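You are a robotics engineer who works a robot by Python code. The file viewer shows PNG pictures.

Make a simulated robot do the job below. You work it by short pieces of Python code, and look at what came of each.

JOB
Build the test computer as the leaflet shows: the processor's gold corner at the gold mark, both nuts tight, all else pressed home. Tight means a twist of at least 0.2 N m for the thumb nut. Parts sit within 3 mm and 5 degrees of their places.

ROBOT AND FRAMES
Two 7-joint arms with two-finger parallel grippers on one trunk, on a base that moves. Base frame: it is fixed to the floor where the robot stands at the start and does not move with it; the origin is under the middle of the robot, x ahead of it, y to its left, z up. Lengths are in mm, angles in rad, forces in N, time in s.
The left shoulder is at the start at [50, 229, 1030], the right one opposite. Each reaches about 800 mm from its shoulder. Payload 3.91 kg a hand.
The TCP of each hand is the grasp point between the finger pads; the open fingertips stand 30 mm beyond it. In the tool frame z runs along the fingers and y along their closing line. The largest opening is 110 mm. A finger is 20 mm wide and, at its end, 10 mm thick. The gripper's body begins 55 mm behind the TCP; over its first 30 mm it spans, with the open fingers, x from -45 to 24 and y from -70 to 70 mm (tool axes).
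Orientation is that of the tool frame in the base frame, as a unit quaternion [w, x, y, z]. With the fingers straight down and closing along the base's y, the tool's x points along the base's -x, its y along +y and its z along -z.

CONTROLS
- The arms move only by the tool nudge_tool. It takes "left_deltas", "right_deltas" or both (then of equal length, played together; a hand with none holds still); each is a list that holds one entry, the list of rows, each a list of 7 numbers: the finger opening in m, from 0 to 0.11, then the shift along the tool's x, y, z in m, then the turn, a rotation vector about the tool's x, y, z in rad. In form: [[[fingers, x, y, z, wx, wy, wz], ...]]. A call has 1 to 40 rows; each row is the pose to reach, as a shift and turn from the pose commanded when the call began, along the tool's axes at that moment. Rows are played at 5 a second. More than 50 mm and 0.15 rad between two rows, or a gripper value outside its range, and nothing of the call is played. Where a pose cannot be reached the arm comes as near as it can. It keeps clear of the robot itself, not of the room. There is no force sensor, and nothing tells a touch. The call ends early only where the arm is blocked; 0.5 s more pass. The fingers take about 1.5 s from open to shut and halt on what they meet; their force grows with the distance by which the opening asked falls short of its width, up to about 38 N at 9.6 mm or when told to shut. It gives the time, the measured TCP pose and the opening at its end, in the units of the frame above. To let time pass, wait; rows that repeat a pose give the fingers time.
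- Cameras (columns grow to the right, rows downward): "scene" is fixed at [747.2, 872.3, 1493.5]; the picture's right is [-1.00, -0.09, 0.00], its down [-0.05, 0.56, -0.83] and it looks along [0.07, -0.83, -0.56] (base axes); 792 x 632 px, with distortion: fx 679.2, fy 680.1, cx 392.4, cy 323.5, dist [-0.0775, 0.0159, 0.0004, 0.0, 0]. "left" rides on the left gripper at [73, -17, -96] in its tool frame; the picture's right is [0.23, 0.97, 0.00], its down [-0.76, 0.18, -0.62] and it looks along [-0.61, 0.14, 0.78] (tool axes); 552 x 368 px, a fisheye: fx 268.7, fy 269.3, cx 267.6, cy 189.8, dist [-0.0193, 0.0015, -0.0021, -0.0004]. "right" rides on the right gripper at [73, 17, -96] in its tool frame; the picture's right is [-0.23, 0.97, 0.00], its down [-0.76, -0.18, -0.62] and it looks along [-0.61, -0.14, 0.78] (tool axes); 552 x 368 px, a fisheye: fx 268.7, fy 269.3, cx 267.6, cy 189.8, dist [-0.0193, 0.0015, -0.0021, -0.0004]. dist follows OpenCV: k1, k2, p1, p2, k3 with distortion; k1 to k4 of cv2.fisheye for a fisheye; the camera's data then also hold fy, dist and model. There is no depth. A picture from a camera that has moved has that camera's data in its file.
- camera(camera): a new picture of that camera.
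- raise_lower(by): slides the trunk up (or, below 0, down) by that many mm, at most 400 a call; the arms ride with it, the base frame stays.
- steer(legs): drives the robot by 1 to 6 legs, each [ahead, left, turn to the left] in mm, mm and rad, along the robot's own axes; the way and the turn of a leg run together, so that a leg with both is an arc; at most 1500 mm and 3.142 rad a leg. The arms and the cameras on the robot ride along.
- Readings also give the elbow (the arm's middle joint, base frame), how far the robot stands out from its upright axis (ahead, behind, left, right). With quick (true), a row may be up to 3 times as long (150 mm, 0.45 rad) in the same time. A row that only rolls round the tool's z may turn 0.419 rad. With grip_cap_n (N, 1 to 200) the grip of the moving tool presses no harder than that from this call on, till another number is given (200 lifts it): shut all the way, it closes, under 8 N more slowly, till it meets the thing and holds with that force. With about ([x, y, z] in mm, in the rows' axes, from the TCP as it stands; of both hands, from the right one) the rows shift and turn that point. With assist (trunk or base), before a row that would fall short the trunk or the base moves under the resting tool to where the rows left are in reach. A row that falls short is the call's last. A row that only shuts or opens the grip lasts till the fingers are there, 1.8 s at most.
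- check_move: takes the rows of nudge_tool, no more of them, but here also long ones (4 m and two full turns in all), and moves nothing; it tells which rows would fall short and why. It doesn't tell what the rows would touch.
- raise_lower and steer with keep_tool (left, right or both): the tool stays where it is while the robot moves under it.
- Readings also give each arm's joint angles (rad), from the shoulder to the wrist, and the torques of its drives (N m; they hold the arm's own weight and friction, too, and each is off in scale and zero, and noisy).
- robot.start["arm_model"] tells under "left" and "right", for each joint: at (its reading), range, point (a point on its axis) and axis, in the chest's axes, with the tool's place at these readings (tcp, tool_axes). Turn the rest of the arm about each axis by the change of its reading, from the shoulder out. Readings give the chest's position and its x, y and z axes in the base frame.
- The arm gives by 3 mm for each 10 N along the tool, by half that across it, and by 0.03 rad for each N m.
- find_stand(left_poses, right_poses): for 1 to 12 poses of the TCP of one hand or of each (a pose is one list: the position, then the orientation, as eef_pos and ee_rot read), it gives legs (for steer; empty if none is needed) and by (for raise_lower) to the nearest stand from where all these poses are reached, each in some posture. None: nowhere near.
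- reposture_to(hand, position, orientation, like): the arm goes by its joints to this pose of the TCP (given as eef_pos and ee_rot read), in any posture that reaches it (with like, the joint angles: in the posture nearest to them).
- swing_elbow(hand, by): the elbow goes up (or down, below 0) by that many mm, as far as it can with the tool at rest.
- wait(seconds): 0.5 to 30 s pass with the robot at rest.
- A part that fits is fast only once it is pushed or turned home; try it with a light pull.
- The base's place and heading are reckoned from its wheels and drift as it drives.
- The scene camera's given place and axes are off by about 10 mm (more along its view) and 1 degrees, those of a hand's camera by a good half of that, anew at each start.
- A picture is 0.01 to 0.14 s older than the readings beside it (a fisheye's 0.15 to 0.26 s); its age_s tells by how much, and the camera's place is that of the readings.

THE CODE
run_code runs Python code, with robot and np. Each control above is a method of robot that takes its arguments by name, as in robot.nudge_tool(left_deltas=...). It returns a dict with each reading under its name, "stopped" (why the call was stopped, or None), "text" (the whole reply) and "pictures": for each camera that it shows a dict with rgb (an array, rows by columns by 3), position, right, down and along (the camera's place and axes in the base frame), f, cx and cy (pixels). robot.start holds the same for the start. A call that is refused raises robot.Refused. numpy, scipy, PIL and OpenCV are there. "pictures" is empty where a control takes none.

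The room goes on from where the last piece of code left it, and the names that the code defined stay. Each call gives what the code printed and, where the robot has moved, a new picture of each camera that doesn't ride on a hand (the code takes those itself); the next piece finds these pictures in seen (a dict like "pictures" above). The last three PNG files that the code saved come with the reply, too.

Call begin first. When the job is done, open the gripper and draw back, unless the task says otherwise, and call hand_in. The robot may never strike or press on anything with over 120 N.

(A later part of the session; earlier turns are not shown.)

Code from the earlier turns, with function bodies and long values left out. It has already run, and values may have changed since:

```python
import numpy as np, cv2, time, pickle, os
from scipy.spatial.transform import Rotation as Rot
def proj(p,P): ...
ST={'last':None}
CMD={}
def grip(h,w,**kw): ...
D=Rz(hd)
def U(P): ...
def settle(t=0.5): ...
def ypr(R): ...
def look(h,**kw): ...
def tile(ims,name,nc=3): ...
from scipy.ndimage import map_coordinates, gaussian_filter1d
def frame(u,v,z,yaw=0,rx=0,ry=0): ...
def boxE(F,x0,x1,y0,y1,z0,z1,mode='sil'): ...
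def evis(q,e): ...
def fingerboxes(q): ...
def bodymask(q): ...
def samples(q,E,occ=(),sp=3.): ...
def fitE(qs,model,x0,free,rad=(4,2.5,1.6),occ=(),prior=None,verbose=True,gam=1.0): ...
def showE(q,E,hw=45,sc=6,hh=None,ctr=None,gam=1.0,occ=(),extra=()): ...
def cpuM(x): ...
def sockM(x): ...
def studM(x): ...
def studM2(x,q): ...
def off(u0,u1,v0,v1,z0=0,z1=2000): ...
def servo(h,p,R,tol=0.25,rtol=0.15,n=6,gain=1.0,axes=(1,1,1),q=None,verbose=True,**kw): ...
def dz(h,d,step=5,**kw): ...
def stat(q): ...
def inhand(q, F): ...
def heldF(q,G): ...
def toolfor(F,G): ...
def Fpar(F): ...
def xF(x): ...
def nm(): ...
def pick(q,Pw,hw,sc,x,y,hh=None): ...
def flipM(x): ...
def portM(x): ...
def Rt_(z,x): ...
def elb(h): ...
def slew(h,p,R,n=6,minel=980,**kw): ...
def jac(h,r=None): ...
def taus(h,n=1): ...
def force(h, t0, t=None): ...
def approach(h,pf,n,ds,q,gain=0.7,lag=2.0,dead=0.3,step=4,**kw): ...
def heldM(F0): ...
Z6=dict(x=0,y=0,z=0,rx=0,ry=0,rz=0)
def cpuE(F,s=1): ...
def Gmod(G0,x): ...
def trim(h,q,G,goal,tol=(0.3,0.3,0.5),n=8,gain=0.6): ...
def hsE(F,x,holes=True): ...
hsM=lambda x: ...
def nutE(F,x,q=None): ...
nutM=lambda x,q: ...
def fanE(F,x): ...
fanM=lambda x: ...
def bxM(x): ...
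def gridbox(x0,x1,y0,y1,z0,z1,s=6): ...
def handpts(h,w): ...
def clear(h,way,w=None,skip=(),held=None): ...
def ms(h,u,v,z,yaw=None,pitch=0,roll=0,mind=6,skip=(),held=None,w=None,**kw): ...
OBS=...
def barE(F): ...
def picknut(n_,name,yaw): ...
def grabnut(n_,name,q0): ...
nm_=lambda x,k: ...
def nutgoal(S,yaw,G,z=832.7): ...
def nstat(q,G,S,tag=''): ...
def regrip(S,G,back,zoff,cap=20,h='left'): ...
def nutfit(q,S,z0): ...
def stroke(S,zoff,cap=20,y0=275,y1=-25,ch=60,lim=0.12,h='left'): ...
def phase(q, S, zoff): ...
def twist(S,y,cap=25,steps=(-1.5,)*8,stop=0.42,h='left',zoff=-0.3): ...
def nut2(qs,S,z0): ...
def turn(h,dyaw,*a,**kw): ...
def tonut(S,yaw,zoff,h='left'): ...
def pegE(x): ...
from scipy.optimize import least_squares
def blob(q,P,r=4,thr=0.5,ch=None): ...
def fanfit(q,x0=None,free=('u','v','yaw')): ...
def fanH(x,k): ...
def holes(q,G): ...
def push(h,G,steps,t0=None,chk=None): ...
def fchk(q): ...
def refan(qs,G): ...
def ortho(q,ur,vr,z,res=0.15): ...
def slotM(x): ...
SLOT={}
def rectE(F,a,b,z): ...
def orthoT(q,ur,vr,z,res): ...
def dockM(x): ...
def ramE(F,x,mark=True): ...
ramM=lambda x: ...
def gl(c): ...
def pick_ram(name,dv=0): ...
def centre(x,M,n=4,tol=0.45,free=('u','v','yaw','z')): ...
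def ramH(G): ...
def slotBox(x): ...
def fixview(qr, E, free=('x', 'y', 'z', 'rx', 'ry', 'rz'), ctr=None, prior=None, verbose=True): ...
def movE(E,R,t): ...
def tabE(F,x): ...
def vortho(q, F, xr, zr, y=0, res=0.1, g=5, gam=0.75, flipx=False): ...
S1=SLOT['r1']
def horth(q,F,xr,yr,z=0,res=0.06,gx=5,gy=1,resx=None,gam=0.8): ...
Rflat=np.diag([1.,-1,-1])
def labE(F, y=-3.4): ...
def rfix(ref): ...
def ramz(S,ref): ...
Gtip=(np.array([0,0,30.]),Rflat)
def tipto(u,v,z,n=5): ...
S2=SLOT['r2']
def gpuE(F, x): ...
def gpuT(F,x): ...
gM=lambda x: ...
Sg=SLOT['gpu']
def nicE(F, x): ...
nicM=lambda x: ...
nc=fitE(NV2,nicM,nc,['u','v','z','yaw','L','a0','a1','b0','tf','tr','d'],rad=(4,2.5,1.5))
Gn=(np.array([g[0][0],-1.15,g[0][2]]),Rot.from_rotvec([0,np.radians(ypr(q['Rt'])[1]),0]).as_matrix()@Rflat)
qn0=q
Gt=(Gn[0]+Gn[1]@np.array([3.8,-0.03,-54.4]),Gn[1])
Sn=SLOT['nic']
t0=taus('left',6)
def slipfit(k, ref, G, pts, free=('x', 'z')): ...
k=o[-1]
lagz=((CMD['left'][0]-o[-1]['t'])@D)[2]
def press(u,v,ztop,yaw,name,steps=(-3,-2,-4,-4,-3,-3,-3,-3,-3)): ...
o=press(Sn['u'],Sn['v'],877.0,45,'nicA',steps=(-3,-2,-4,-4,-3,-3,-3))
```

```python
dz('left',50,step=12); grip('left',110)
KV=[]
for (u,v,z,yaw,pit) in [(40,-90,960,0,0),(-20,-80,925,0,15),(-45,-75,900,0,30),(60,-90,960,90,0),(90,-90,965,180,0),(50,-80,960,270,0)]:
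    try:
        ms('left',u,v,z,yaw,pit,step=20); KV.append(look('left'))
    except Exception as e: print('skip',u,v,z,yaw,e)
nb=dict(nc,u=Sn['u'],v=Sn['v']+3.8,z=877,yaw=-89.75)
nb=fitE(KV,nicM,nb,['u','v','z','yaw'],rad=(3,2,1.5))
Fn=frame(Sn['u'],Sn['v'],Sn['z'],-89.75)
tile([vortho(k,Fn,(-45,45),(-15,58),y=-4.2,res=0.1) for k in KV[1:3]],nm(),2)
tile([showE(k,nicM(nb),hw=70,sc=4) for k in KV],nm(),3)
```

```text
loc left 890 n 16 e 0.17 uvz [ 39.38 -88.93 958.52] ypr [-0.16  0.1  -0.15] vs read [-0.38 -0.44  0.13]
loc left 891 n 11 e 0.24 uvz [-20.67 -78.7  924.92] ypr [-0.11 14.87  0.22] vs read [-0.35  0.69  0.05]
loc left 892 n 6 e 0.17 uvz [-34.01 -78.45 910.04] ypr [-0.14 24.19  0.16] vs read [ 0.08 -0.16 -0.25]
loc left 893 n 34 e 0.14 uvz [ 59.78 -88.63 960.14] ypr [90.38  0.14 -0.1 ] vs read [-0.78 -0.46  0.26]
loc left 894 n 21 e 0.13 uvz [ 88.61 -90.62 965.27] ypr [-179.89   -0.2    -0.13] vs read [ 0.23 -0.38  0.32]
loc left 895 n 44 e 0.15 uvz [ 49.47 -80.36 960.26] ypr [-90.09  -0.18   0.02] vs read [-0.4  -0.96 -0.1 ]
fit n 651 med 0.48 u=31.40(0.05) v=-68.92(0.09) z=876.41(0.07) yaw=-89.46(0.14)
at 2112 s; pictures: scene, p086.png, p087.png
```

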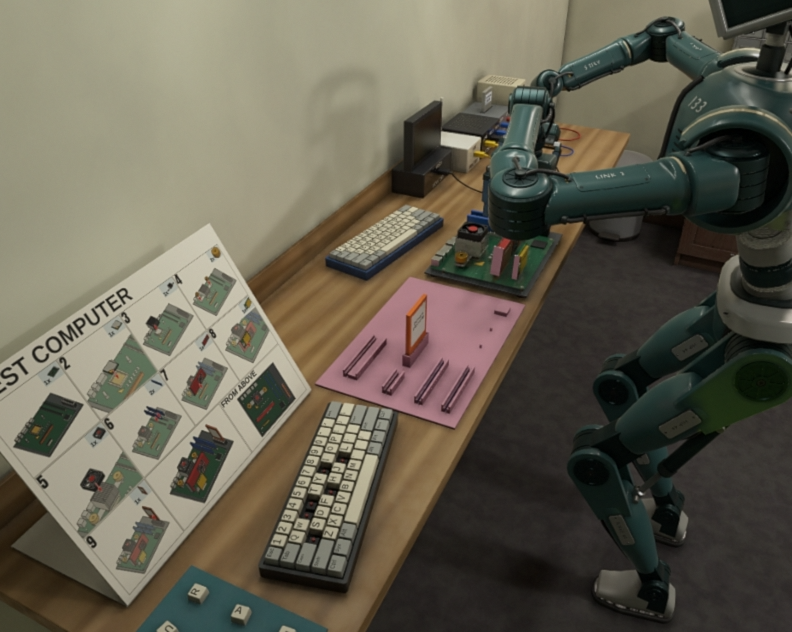

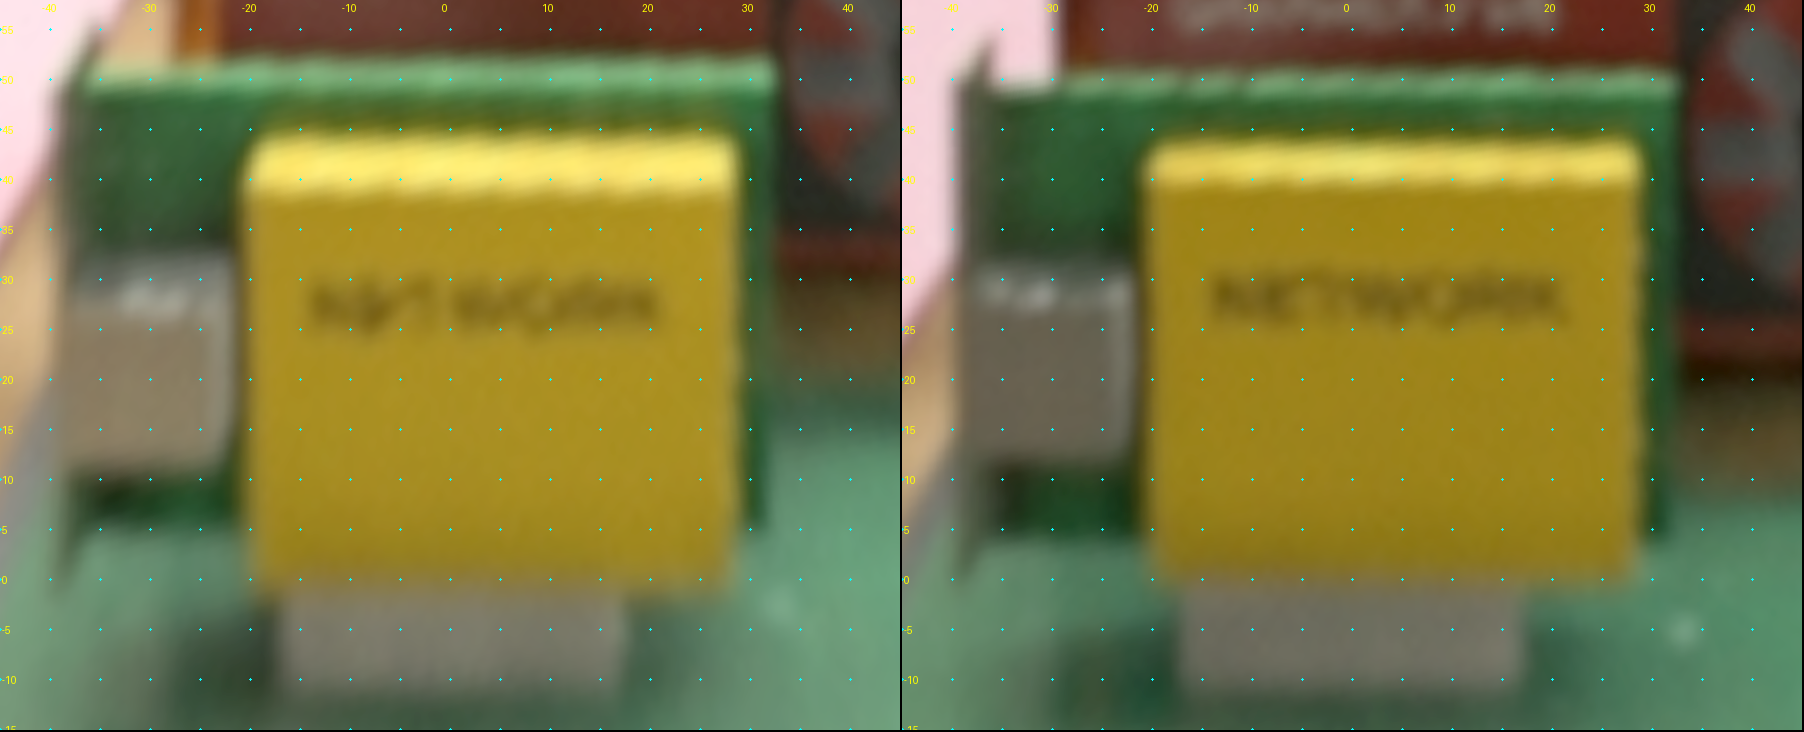

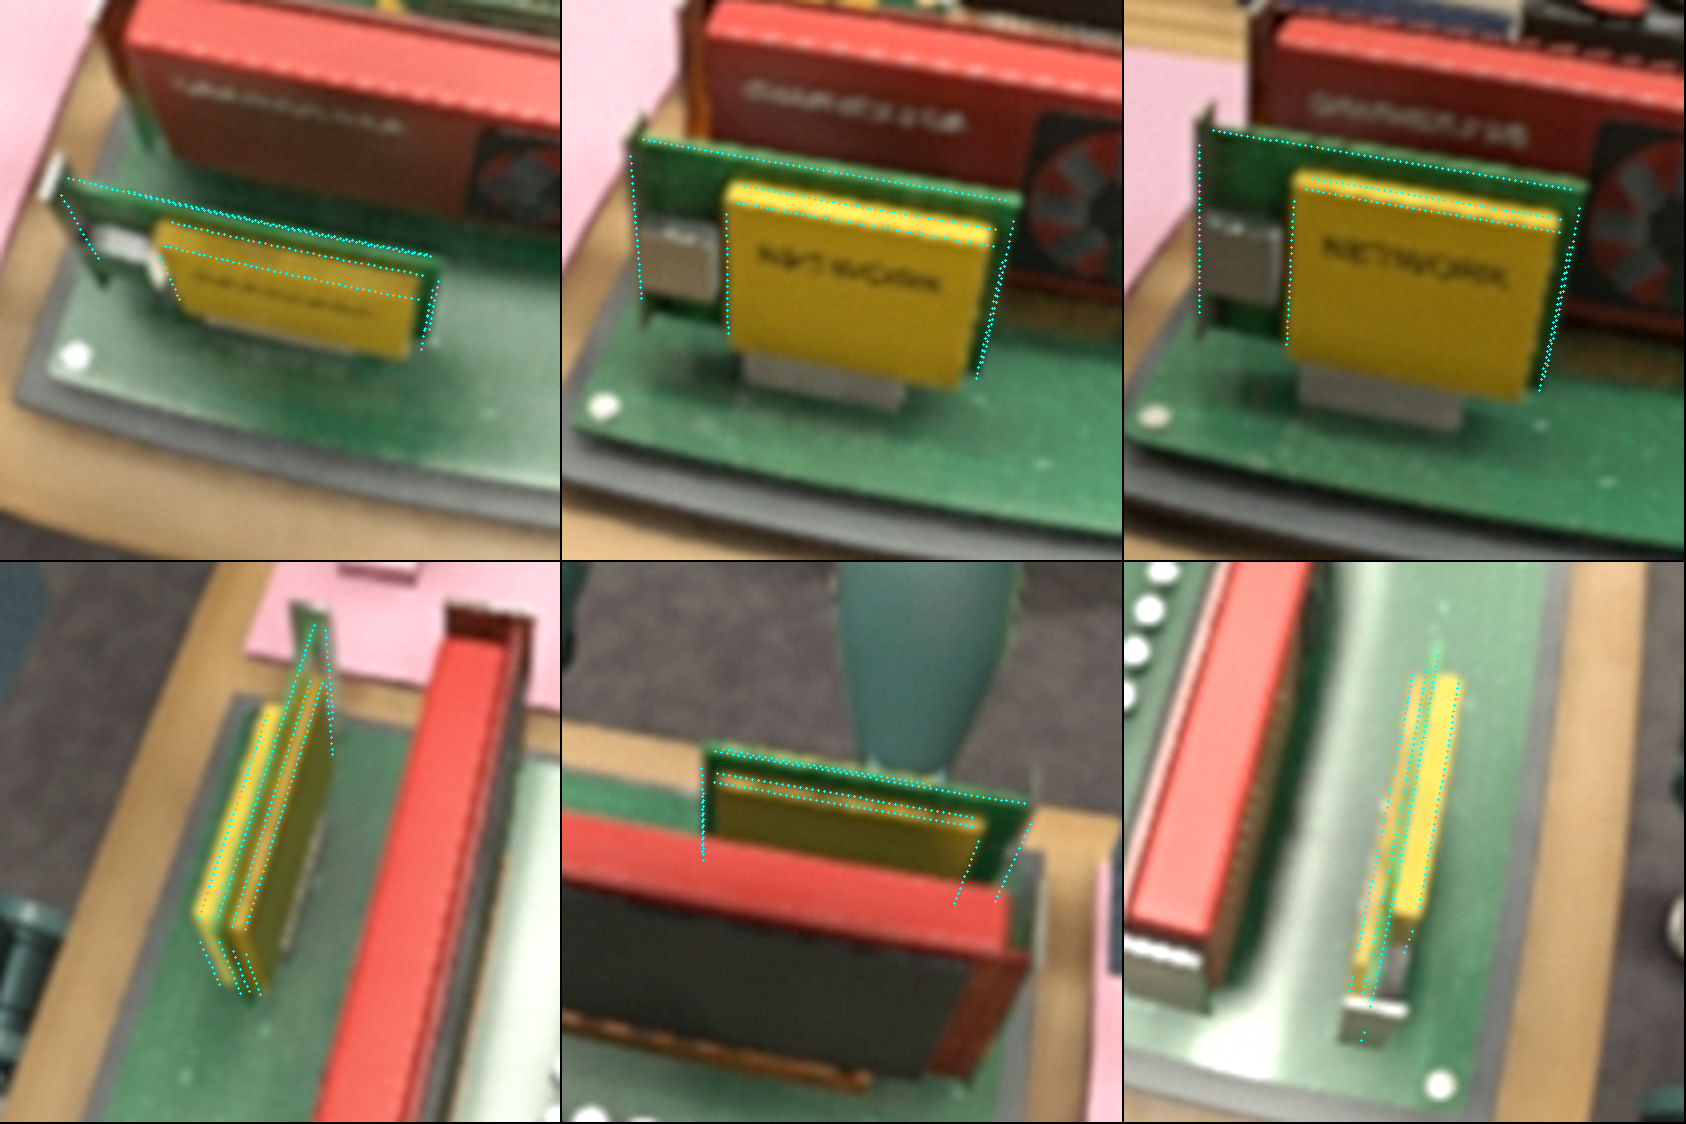

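```python
ms('right',70,-440,925,-272,35,step=15)
ms('left',80,100,985,180,step=25); grip('left',80)
DV=[]
for (u,v,z,yaw,pit) in [(150,233,985,180,0),(117,233,975,180,0),(117,233,975,270,0),(117,233,975,90,0),(117,233,975,0,0),(70,233,950,0,10)]:
    try:
        ms('left',u,v,z,yaw,pit,step=25); DV.append(look('left'))
    except Exception as e: print('skip',u,v,z,yaw,e)
def ssdE(F,x,h=None):
    hh=h or x['h']; E=boxE(F,-x['L'],x['L'],-x['t'],x['t'],-hh,0)
    for e in E:
        if max((e['a']-F[0])@F[1][:,2],(e['b']-F[0])@F[1][:,2])<-hh+0.5 and not x.get('full'): e['skip']=True
    return E
ssdM=lambda x: ssdE(xF(x),x)
sd=dict(u=117.3,v=233.1,z=905,yaw=-89.7,L=35,t=3.5,h=75,rx=0,ry=0)
sd=fitE(DV,ssdM,sd,['u','v','z','yaw','rx'],rad=(4,2.5,1.5)); sd=fitE(DV,ssdM,sd,['u','v','z','yaw','rx','ry','L','t'],rad=(2.5,1.5))
tile([showE(k,ssdM(sd),hw=95,sc=3) for k in DV],nm(),3)
```

```text
loc left 896 n 5 e 0.46 uvz [149.64 233.85 984.1 ] ypr [-179.78    0.08    0.11] vs read [ 0.8  -0.12 -0.43]
loc left 897 n 5 e 0.47 uvz [116.37 232.22 974.96] ypr [-179.77    0.13    0.08] vs read [ 0.18  0.22 -0.2 ]
loc left 898 n 0 e 9.00 uvz [118.37 233.63 974.85] ypr [-89.81   0.2    0.13] vs read [0. 0. 0.]
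loc left 899 n 3 e 9.00 uvz [117.61 233.71 974.18] ypr [90.07 -0.14 -0.2 ] vs read [0. 0. 0.]
loc left 900 n 8 e 0.19 uvz [119.12 233.56 974.92] ypr [ 0.01  0.22 -0.1 ] vs read [ 0.01 -0.01  0.1 ]
loc left 901 n 9 e 0.28 uvz [ 70.14 233.7  949.88] ypr [-0.42 10.07  0.07] vs read [0.27 0.17 0.25]
fit n 343 med 0.45 u=117.49(0.06) v=233.36(0.11) z=903.59(0.16) yaw=-89.50(0.13) rx=-0.02(0.18)
fit n 342 med 0.30 u=117.49(0.06) v=233.36(0.11) z=903.73(0.23) yaw=-89.47(0.13) rx=-0.10(0.16) ry=0.08(0.18) L=34.55(0.07) t=3.47(0.07)
at 2141 s; pictures: scene, p088.png
```

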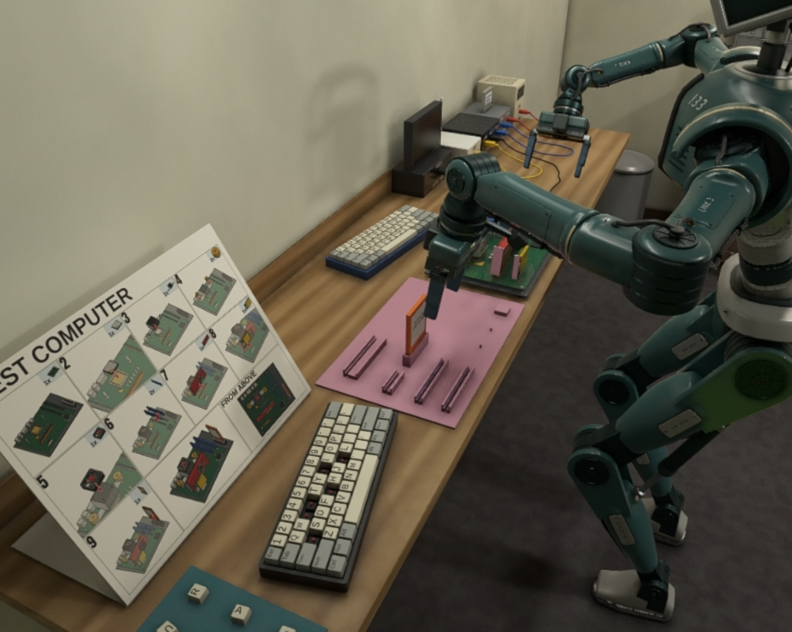

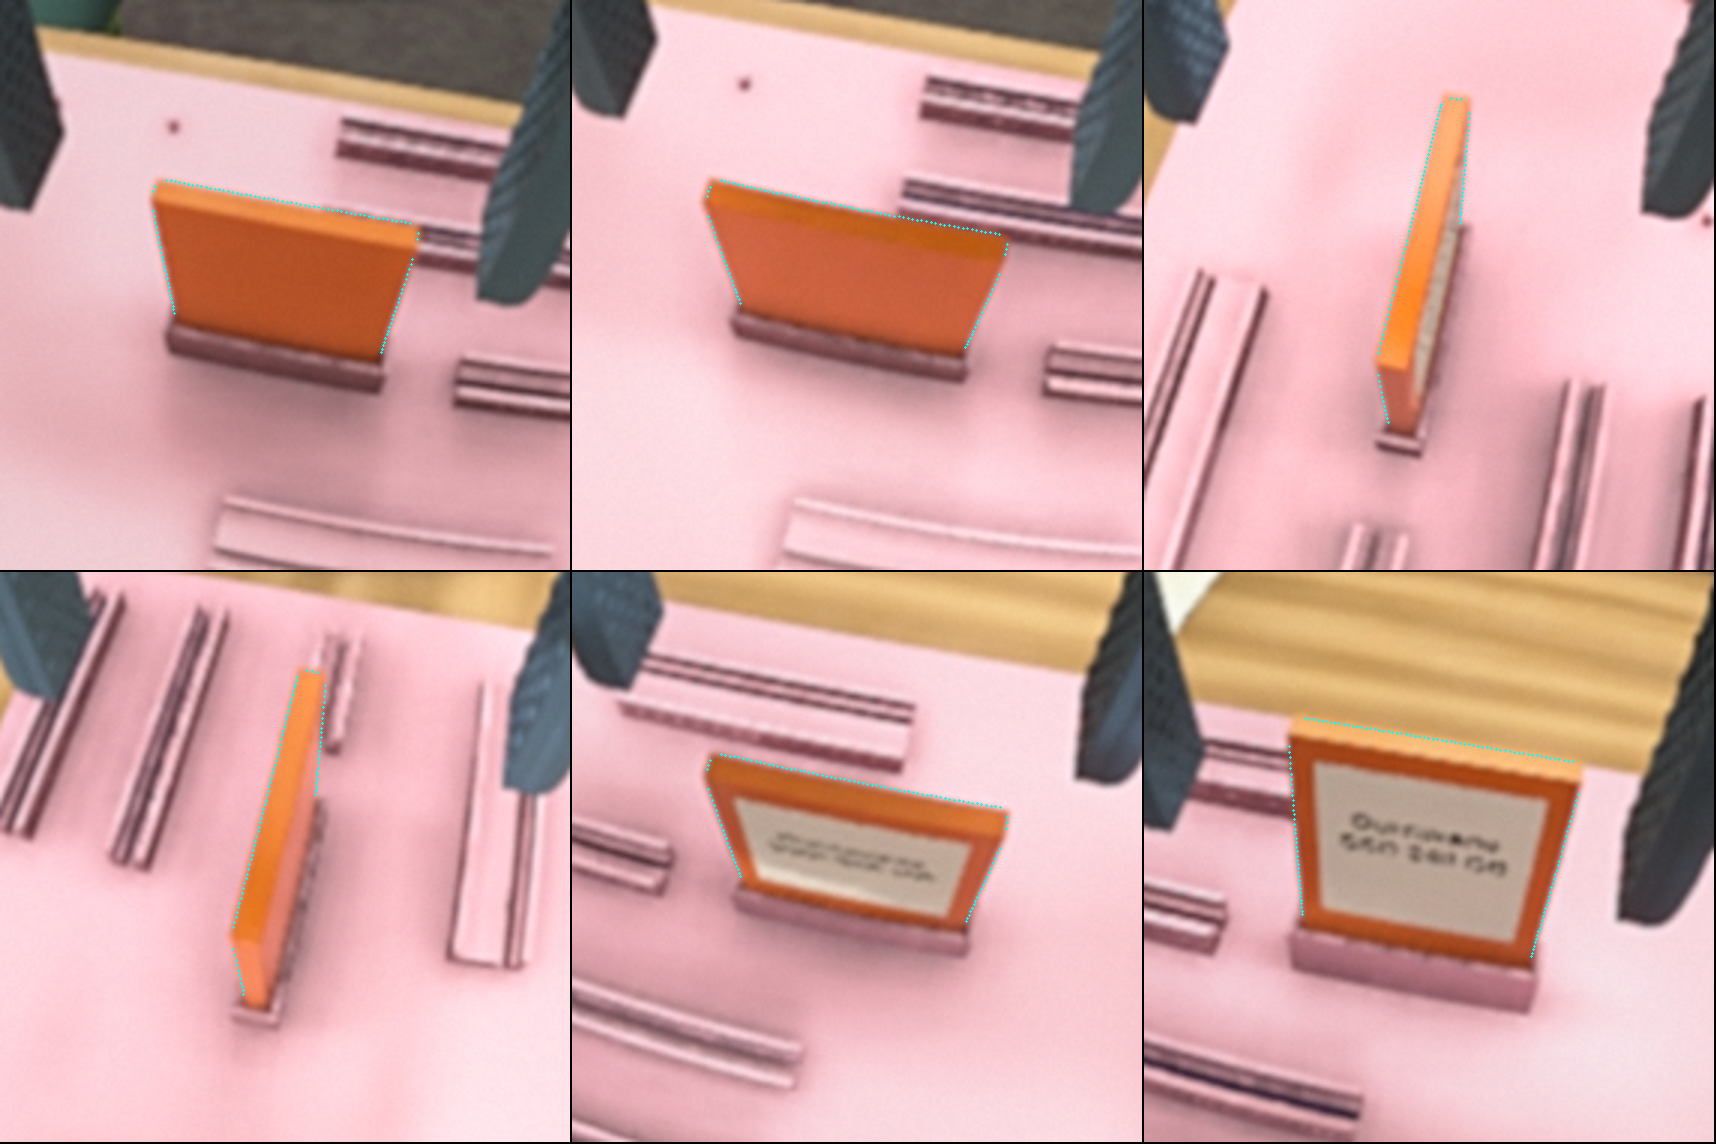

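```python
sd.update(rx=0,ry=0,L=34.7,z=904.3)
ms('left',100,233,985,0,0,step=20); grip('left',28); ms('left',117.5,233.4,985,90.5,step=20)
ms('left',117.5,233.4,943,90.5,step=10,skip=('ssd',))
q=look('left',verbose=False); f=fitE([q],ssdM,sd,['u','v','yaw'],rad=(3,2,1.5)); g=inhand(q,xF(f)); print(g[0])
assert abs(g[0][1])<4
ms('left',117.5,233.4,912,90.5,step=6,skip=('ssd',))
q,f=centre(sd,ssdM); g=inhand(q,xF(f)); print(g[0],ypr(q['Rt'])); qpre=q
t0=taus('left',6)
grip('left',0,grip_cap_n=12); settle(1.0); print(ST['last']['left_gripper_width'],force('left',t0))
grip('left',0,grip_cap_n=200); q=look('left',verbose=False); print(q['w'],ypr(q['Rt']))
Gs=(np.array([g[0][0],0,g[0][2]]),Rot.from_rotvec([0,np.radians(ypr(q['Rt'])[1]),0]).as_matrix()@Rflat)
off(105,130,190,275)
o=push('left',Gs,[3,5,8,10],t0)
dz('left',70,step=10); q=look('left'); print(q['w']); qs0=q
tile([showE(qpre,ssdM(f),hw=110,sc=4),showE(q,ssdE(heldF(q,Gs),dict(sd,full=1,L=35),100),hw=110,sc=4)],nm(),2)
```

```text
fit n 64 med 0.12 u=116.90(0.06) v=233.48(0.36) yaw=-89.60(0.16)
[ 0.91 -0.63 38.28]
 in hand [0.74 0.97 7.94] yaw err -0.50
 in hand [ 1.58 -1.23  7.96] yaw err -0.56
 in hand [1.23 0.13 6.8 ] yaw err -0.51
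[1.23 0.13 6.8 ] [90.65 -0.03 -0.26]
6.4 [0.05 0.09 0.09]
6.4 [90.65 -0.03 -0.24]
 dz +3.0 part 117.55 233.82 906.67 ypr -89.34 -0.08 0.09 cmd-act [ 0.18 -1.67  1.53] F [ 2.56 -0.36  1.09] w 6.4 n 1  
 dz +5.0 part 116.39 234.35 913.12 ypr -89.24 -0.04 0.24 cmd-act [ 1.36 -2.19  0.08] F [ 0.03  1.17 -0.02] w 6.4 n 1  
 dz +8.0 part 117.54 235.17 919.60 ypr -89.27 -0.08 0.19 cmd-act [ 0.21 -3.01  1.6 ] F [ 1.7  -0.6   0.31] w 6.4 n 1  
 dz +10.0 part 116.74 234.02 931.65 ypr -89.24 -0.08 0.22 cmd-act [ 1.01 -1.86 -0.45] F [ 0.55 -0.1   0.71] w 6.4 n 1  
loc left 911 n 1 e 9.00 uvz [ 117.57  237.37 1007.99] ypr [90.73 -0.12 -0.26] vs read [0. 0. 0.]
6.4
at 2170 s; pictures: scene, p089.png
```

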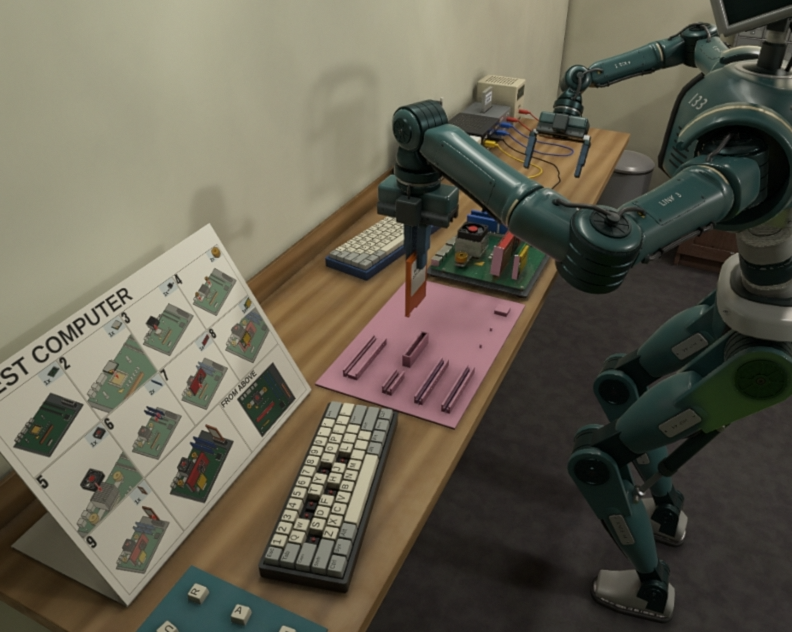

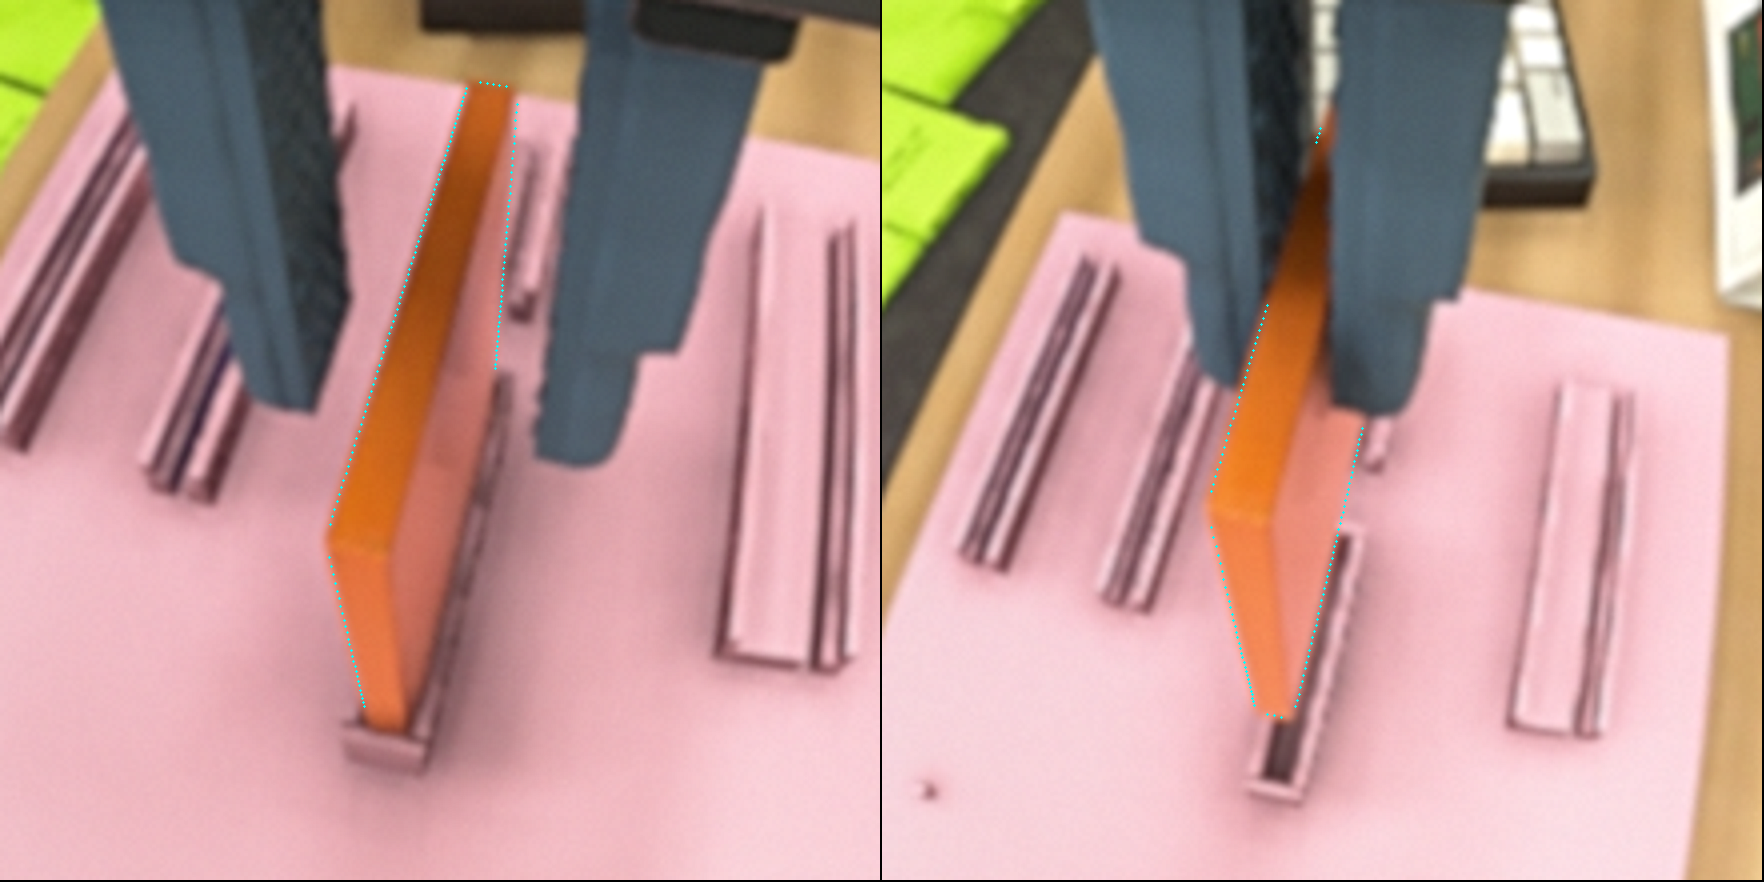

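```python
OBS.pop('ssd'); OBS['hold5']=(108,127,192,274,800,828)
HS=gridbox(-35,37,-4,4,6,108)
dk=SLOT['dock']; OBS['dock']=(25,104,-289,-268,800,839)
ms('left',120,200,1025,90.5,step=15,held=HS)
ms('left',130,0,1025,90.5,step=20,held=HS)
ms('left',130,-60,1025,0.25,step=20,held=HS)
ms('left',120,-278.5,1025,0.25,step=20,held=HS)
ms('left',65.8,-278.5,1025,0.25,step=15,held=HS)
ms('left',65.8,-278.5,962,0.25,step=8,held=HS)
assert 5.5<ST['last']['left_gripper_width']<7.5
q=look('left'); qr=look('right'); F=heldF(q,Gs); print(Fpar(F))
Fd=frame(dk['u'],dk['v'],dk['z'],0.25)
vortho(qr,Fd,(-60,60),(-35,115),y=-3.5,res=0.11).save(nm())
tile([showE(q,ssdE(F,dict(sd,full=1,L=35),100)+dockM(dk),hw=110,sc=4)],nm(),1)
```

```text
loc left 912 n 17 e 0.22 uvz [  65.11 -278.81  962.84] ypr [0.46 0.06 0.02] vs read [-0.12 -0.06  0.5 ]
loc right 913 n 0 e 9.00 uvz [  67.75 -439.07  924.97] ypr [88.03 34.98  0.26] vs read [0. 0. 0.]
{'u': np.float64(63.883676439479906), 'v': np.float64(-278.82100052498595), 'z': np.float64(956.0332102537019), 'yaw': np.float64(-179.5428641161471), 'ry': np.float64(0.08292856153149142), 'rx': np.float64(-0.019089217396914413)}
at 2187 s; pictures: scene, p090.png, p091.png
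```

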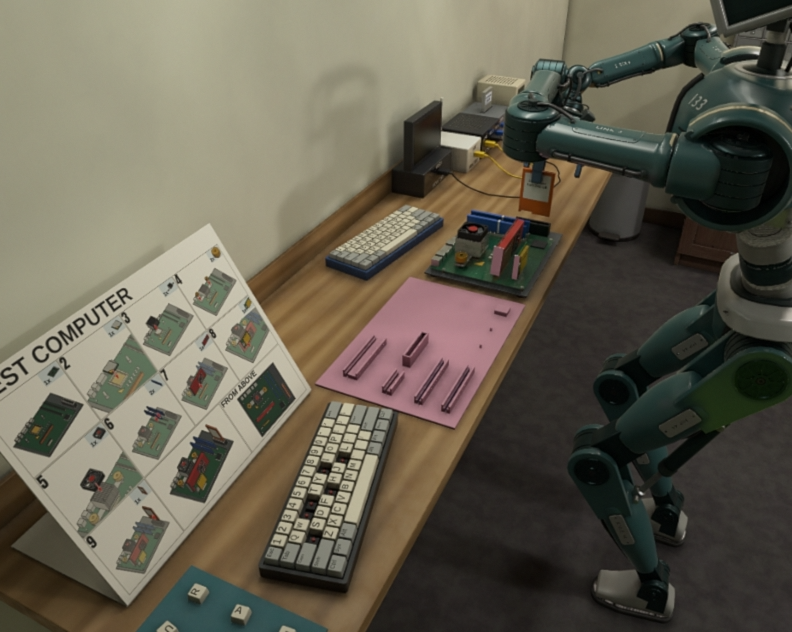

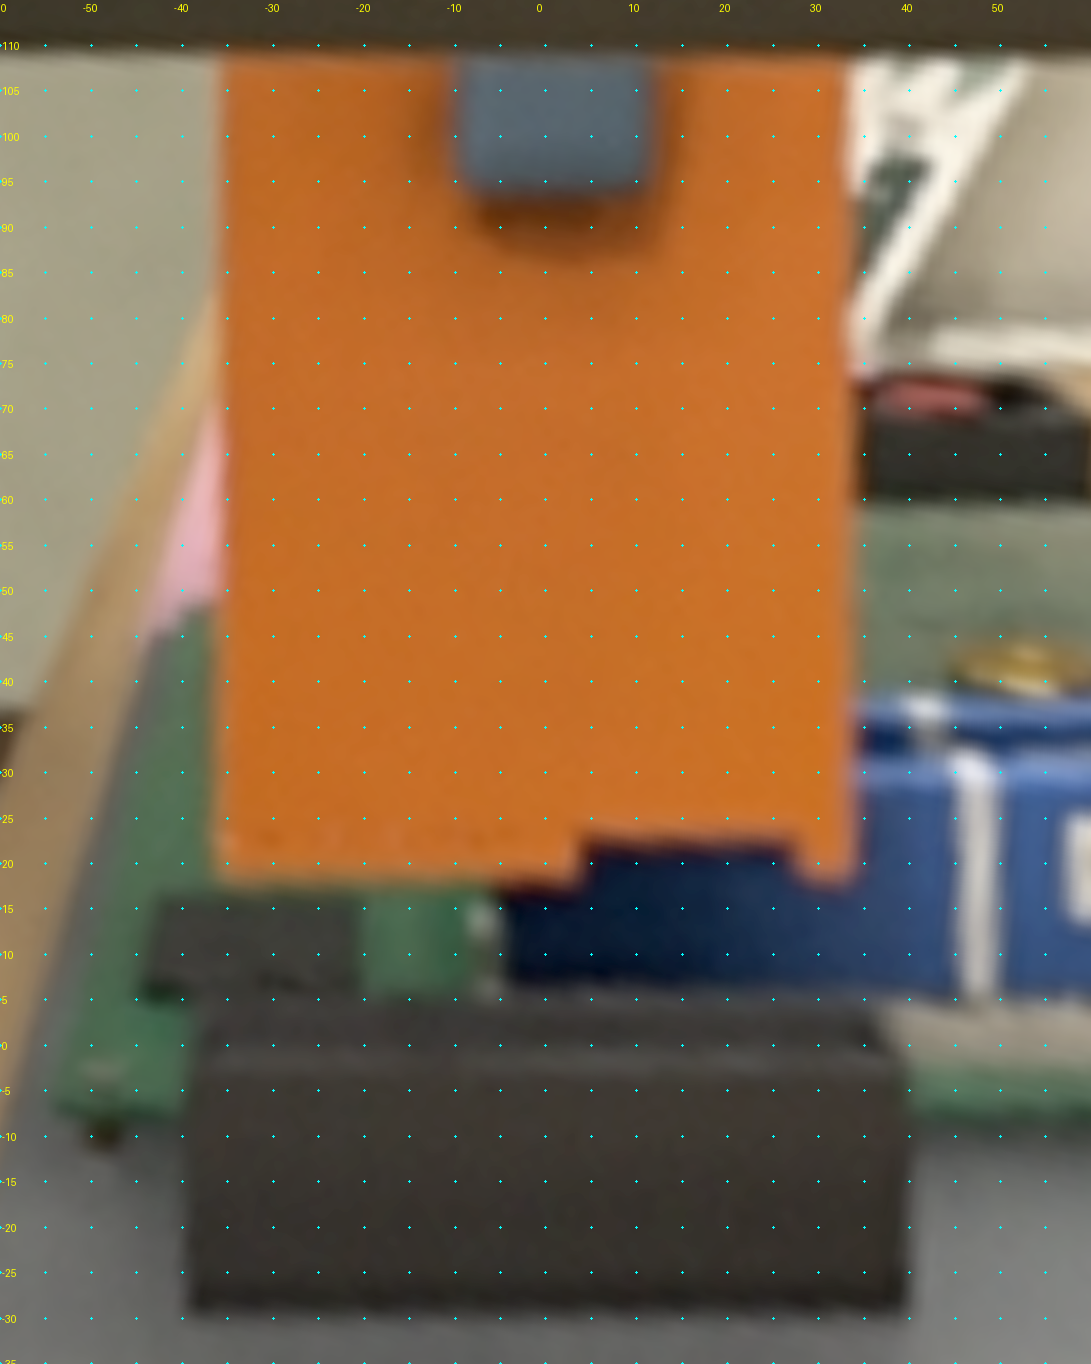

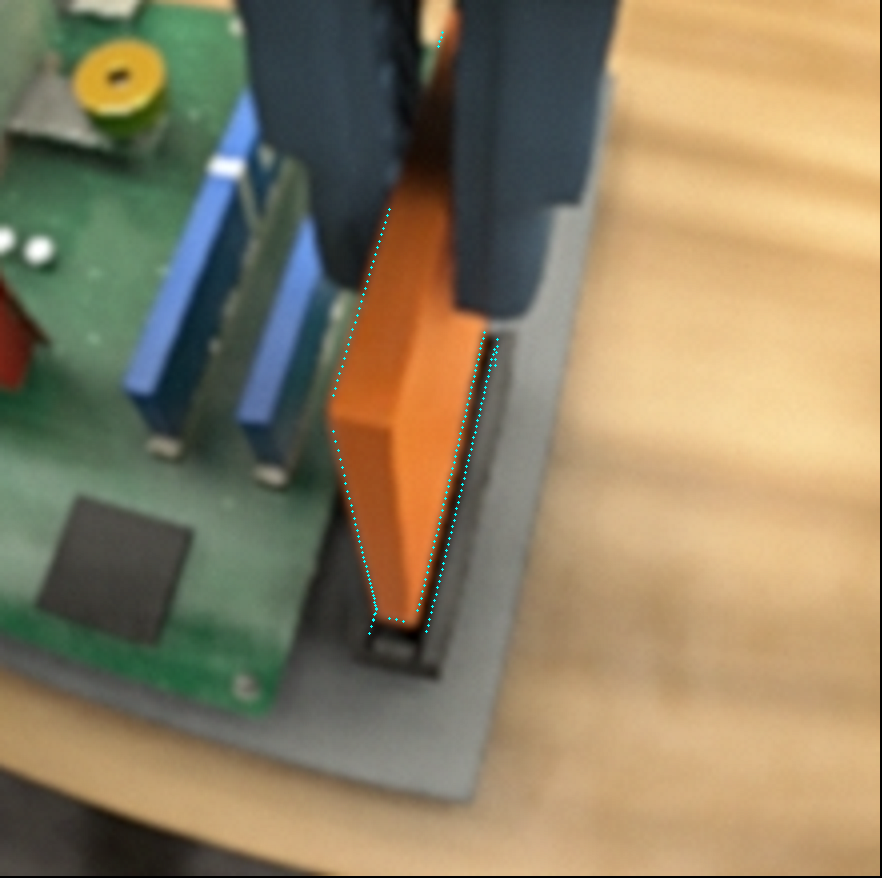

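```python
Gb=(Gs[0]+Gs[1]@np.array([0.3,0,-100]),Gs[1]); print(Gb[0])
Ft=frame(dk['u'],dk['v'],815,180.25); pT,RT=toolfor(Ft,Gb)
q=servo('left',pT+[0,0,32],RT,tol=0.5,rtol=0.2,gain=0.8,n=4,q=q); print(Fpar(heldF(q,Gb)))
q=trim('left',q,Gb,(dk['u'],dk['v'],842),tol=(0.5,0.5,1.5),n=4); print(Fpar(heldF(q,Gb)))
pT=Ft[0]-q['Rt']@Gb[0]
t0=taus('left',6)
res=approach('left',pT,np.array([0,0,1.]),[24.5,23,21.5,20,18,16,14],q,lag=2.2,dead=0.5,gain=0.5)
q=look('left'); print(Fpar(heldF(q,Gb)),(CMD['left'][0]-q['t'])@D)
```

```text
[  1.48   0.   106.8 ]
  servo 0 n 17 e 0.22 err [ 1.    0.35 -9.03] rot [-0.02  0.08 -0.21]
  servo 1 n 16 e 0.27 err [-0.2  -0.11 -1.23] rot [ 0.02  0.12 -0.22]
  servo 2 n 14 e 0.20 err [-0.16 -1.19 -0.1 ] rot [0.03 0.04 0.31]
  servo 3 n 17 e 0.21 err [-0.13 -1.15 -0.19] rot [0.03 0.04 0.27]
  servo 4 n 15 e 0.23 err [0.   0.05 0.48] rot [ 0.19 -0.37 -0.22]
{'u': np.float64(63.88031684705905), 'v': np.float64(-278.86750140832345), 'z': np.float64(846.5318508938203), 'yaw': np.float64(-179.5333992900048), 'ry': np.float64(-0.37353663902543327), 'rx': np.float64(0.18283382017608082)}
  trim 0 [ 0.69  0.4  -4.53] w 6.4 n 15
  trim 1 [ 0.54  0.23 -2.74] w 6.4 n 16
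  trim 2 [-0.37  0.01 -0.6 ] w 6.4 n 18
{'u': np.float64(64.9477741845021), 'v': np.float64(-278.4748975107455), 'z': np.float64(842.5951545079747), 'yaw': np.float64(-179.49383363294336), 'ry': np.float64(-0.41265737193656793), 'rx': np.float64(0.16380530261948303)}
  d 24.5 at 24.68 lag 0.18 lat [ 0.08 -0.17  0.  ] F [ 0.6 -0.6  0.6] w 6.4 n 13 e 0.16 ypr [ 0.46 -0.37 -0.18]
  d 23.0 at 23.18 lag 0.18 lat [-0.55 -0.51  0.  ] F [-0.3 -0.8 -0.5] w 6.4 n 14 e 0.20 ypr [ 0.47 -0.43 -0.15]
  d 21.5 at 22.24 lag 0.74 lat [-0.94 -0.84  0.  ] F [-0.9  0.1  0.5] w 6.4 n 14 e 0.21 ypr [ 0.43 -0.4  -0.16]
  d 20.0 at 20.17 lag 0.17 lat [0.73 0.13 0.  ] F [-0.6  0.2  0.5] w 6.4 n 16 e 0.24 ypr [ 0.49 -0.42 -0.16]
  d 18.0 at 18.29 lag 0.29 lat [0.1  0.86 0.  ] F [ 0.   0.7 -0.2] w 6.4 n 15 e 0.17 ypr [ 0.46 -0.38 -0.25]
  d 16.0 at 15.80 lag -0.20 lat [0.27 0.72 0.  ] F [-0.6  0.1  0.3] w 6.4 n 16 e 0.20 ypr [ 0.44 -0.41 -0.25]
  d 14.0 at 13.84 lag -0.16 lat [-0.31 -0.04  0.  ] F [-1.9  1.  -0.5] w 6.4 n 14 e 0.21 ypr [ 0.45 -0.34 -0.14]
loc left 927 n 15 e 0.21 uvz [  66.49 -278.2   935.8 ] ypr [ 0.45 -0.35 -0.15] vs read [ 0.62 -0.08  1.11]
{'u': np.float64(64.36156564022095), 'v': np.float64(-278.50552926826145), 'z': np.float64(829.0096889720041), 'yaw': np.float64(-179.55379353491773), 'ry': np.float64(-0.320654965892635), 'rx': np.float64(0.15429132776573834)} [ 0.91 -1.28 -0.14]
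at 2203 s; pictures: scene
```

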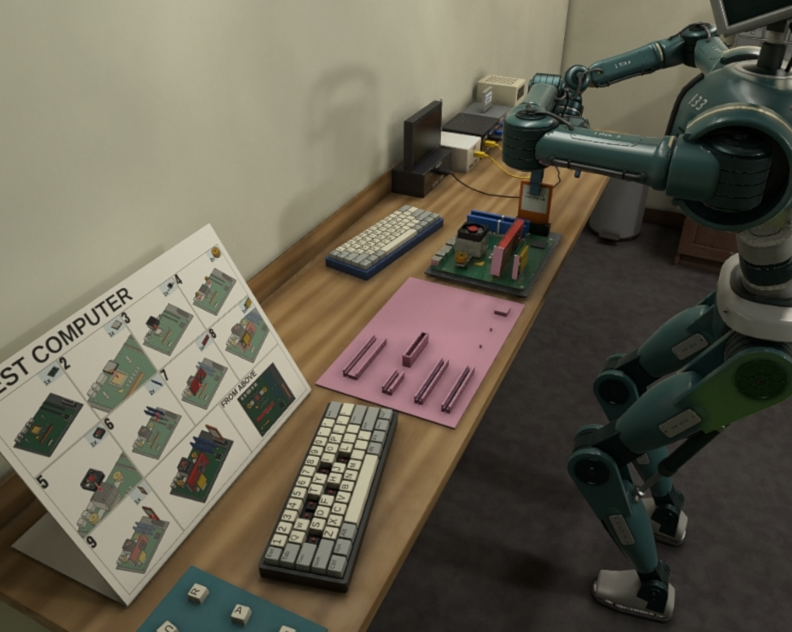

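```python
def descend(G,t0,step=-1.5,lim=3.5,nmax=16):
    out=[]
    for i in range(nmax):
        out+=push('left',G,[step],t0)
        if ((CMD['left'][0]-out[-1]['t'])@D)[2]<-lim: break
    return out
o=descend(Gb,t0)
```

```text
dz -1.5 part 64.73 -279.38 827.59 ypr -179.56 -0.39 0.07 cmd-act [ 0.43 -0.25 -0.21] F [-1.51 -1.08 -0.2 ] w 6.4 n 17  
 dz -1.5 part 64.79 -278.98 825.83 ypr -179.58 -0.37 0.09 cmd-act [ 0.39 -0.68  0.05] F [-0.73  0.16 -0.61] w 6.4 n 18  
 dz -1.5 part 65.48 -279.03 824.83 ypr -179.55 -0.50 0.07 cmd-act [-0.53 -0.6  -0.45] F [-1.08  0.39 -0.18] w 6.4 n 18  
 dz -1.5 part 65.44 -279.08 823.46 ypr -179.49 -0.38 0.13 cmd-act [-0.28 -0.66 -0.59] F [ 0.02 -0.13  0.3 ] w 6.4 n 17  
 dz -1.5 part 65.71 -279.10 821.75 ypr -179.48 -0.46 -0.03 cmd-act [-0.71 -0.34 -0.37] F [ 1.24 -2.92 -1.29] w 6.4 n 16  
 dz -1.5 part 65.67 -279.08 819.55 ypr -179.50 -0.40 0.03 cmd-act [-0.55 -0.48  0.32] F [-0.41 -0.55 -0.73] w 6.4 n 15  
 dz -1.5 part 65.64 -278.98 818.27 ypr -179.50 -0.41 0.05 cmd-act [-0.53 -0.62  0.11] F [-0.16 -0.44 -0.82] w 6.4 n 16  
 dz -1.5 part 65.50 -278.97 816.27 ypr -179.50 -0.39 0.11 cmd-act [-0.35 -0.75  0.61] F [-0.25 -0.33  0.15] w 6.4 n 17  
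 dz -1.5 part 65.21 -278.49 813.87 ypr -179.47 -0.38 0.09 cmd-act [-0.05 -1.18  1.5 ] F [ 1.96 -1.28  1.11] w 6.4 n 16  
 dz -1.5 part 64.72 -278.69 813.73 ypr -179.52 -0.24 0.04 cmd-act [ 0.71 -0.88  0.14] F [-0.01 -0.22 -2.83] w 6.4 n 17  
 dz -1.5 part 64.66 -278.75 813.91 ypr -179.53 -0.28 0.09 cmd-act [ 0.69 -0.93 -1.54] F [ 0.53 -0.83 -4.82] w 6.4 n 17  
 dz -1.5 part 64.62 -278.87 813.98 ypr -179.54 -0.33 0.15 cmd-act [ 0.64 -0.9  -3.11] F [ 1.89 -0.55 -9.22] w 6.4 n 15  
 dz -1.5 part 64.72 -278.81 813.44 ypr -179.54 -0.40 0.18 cmd-act [ 0.42 -1.02 -4.07] F [  1.52  -1.21 -11.46] w 6.5 n 15
at 2215 s; pictures: scene
```

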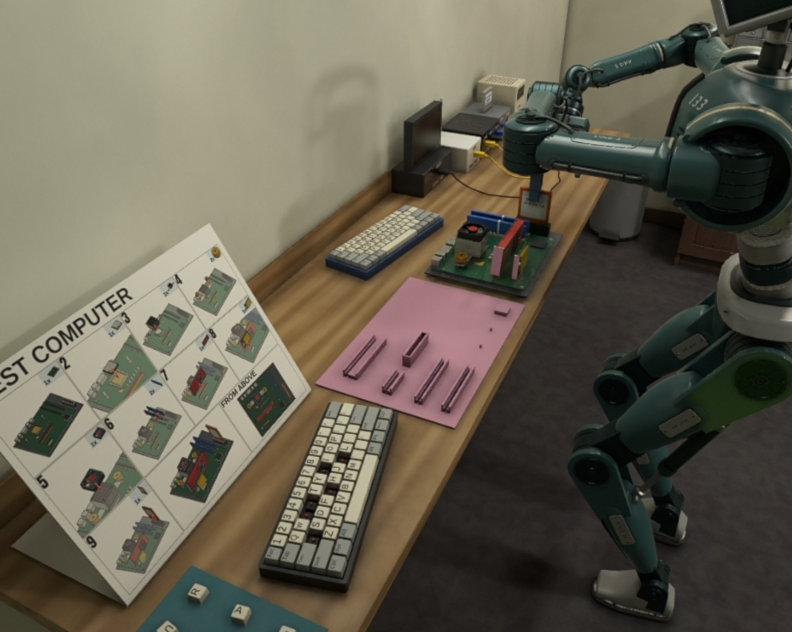

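```python
o=push('left',Gb,[-2,-2,-2],t0)
lagz=((CMD['left'][0]-o[-1]['t'])@D)[2]
o=push('left',Gb,[-lagz-3,3,1.2,0.8,0.7],t0)
```

```text
dz -2.0 part 64.78 -278.78 813.06 ypr -179.60 -0.30 0.11 cmd-act [ 0.54 -0.92 -5.68] F [  3.35  -3.52 -15.22] w 6.4 n 16  
 dz -2.0 part 64.88 -278.77 812.84 ypr -179.60 -0.28 0.15 cmd-act [ 0.47 -1.01 -7.47] F [  1.92  -2.27 -17.14] w 6.4 n 16  
 dz -2.0 part 64.86 -279.15 813.13 ypr -179.61 -0.23 0.26 cmd-act [ 0.58 -0.83 -9.76] F [  0.95  -0.5  -20.82] w 6.4 n 16  
 dz +6.8 part 65.00 -278.64 813.14 ypr -179.53 -0.22 0.02 cmd-act [ 0.46 -0.9  -3.01] F [ 1.87 -4.07 -7.49] w 6.4 n 16  
 dz +3.0 part 65.03 -278.53 813.05 ypr -179.53 -0.20 0.02 cmd-act [ 0.46 -1.01  0.08] F [ 1.55 -2.84 -3.62] w 6.4 n 16  
 dz +1.2 part 64.90 -278.63 813.38 ypr -179.52 -0.23 -0.02 cmd-act [ 0.55 -0.85  0.94] F [ 1.03 -1.75  0.88] w 6.4 n 16  
 dz +0.8 part 64.88 -278.46 813.19 ypr -179.59 -0.26 -0.01 cmd-act [ 0.5  -1.02  1.94] F [ 2.52 -0.88  2.72] w 6.4 n 17  
 dz +0.7 part 64.81 -278.51 813.29 ypr -179.59 -0.27 -0.01 cmd-act [ 0.56 -0.96  2.54] F [ 3.07 -1.36  2.69] w 6.4 n 17
at 2223 s; pictures: scene
```

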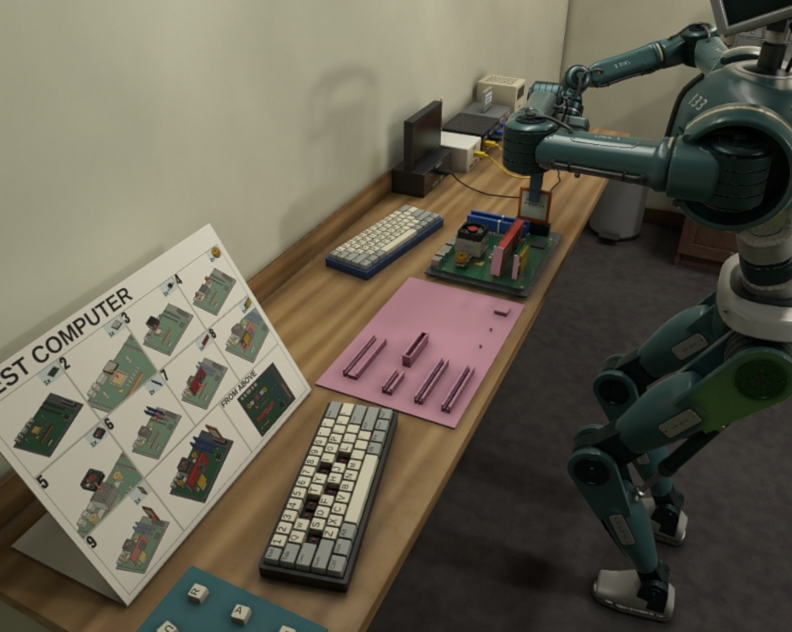

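```python
o=push('left',Gb,[0.6,0.6],t0)
```

```text
dz +0.6 part 64.93 -278.34 812.86 ypr -179.54 -0.22 -0.16 cmd-act [ 0.53 -0.87  3.57] F [ 2.21 -3.54  6.09] w 6.4 n 17  
 dz +0.6 part 64.98 -278.26 813.01 ypr -179.54 -0.22 -0.18 cmd-act [ 0.49 -0.9   4.02] F [ 1.32 -2.52  6.2 ] w 6.4 n 18
at 2225 s; pictures: scene
```

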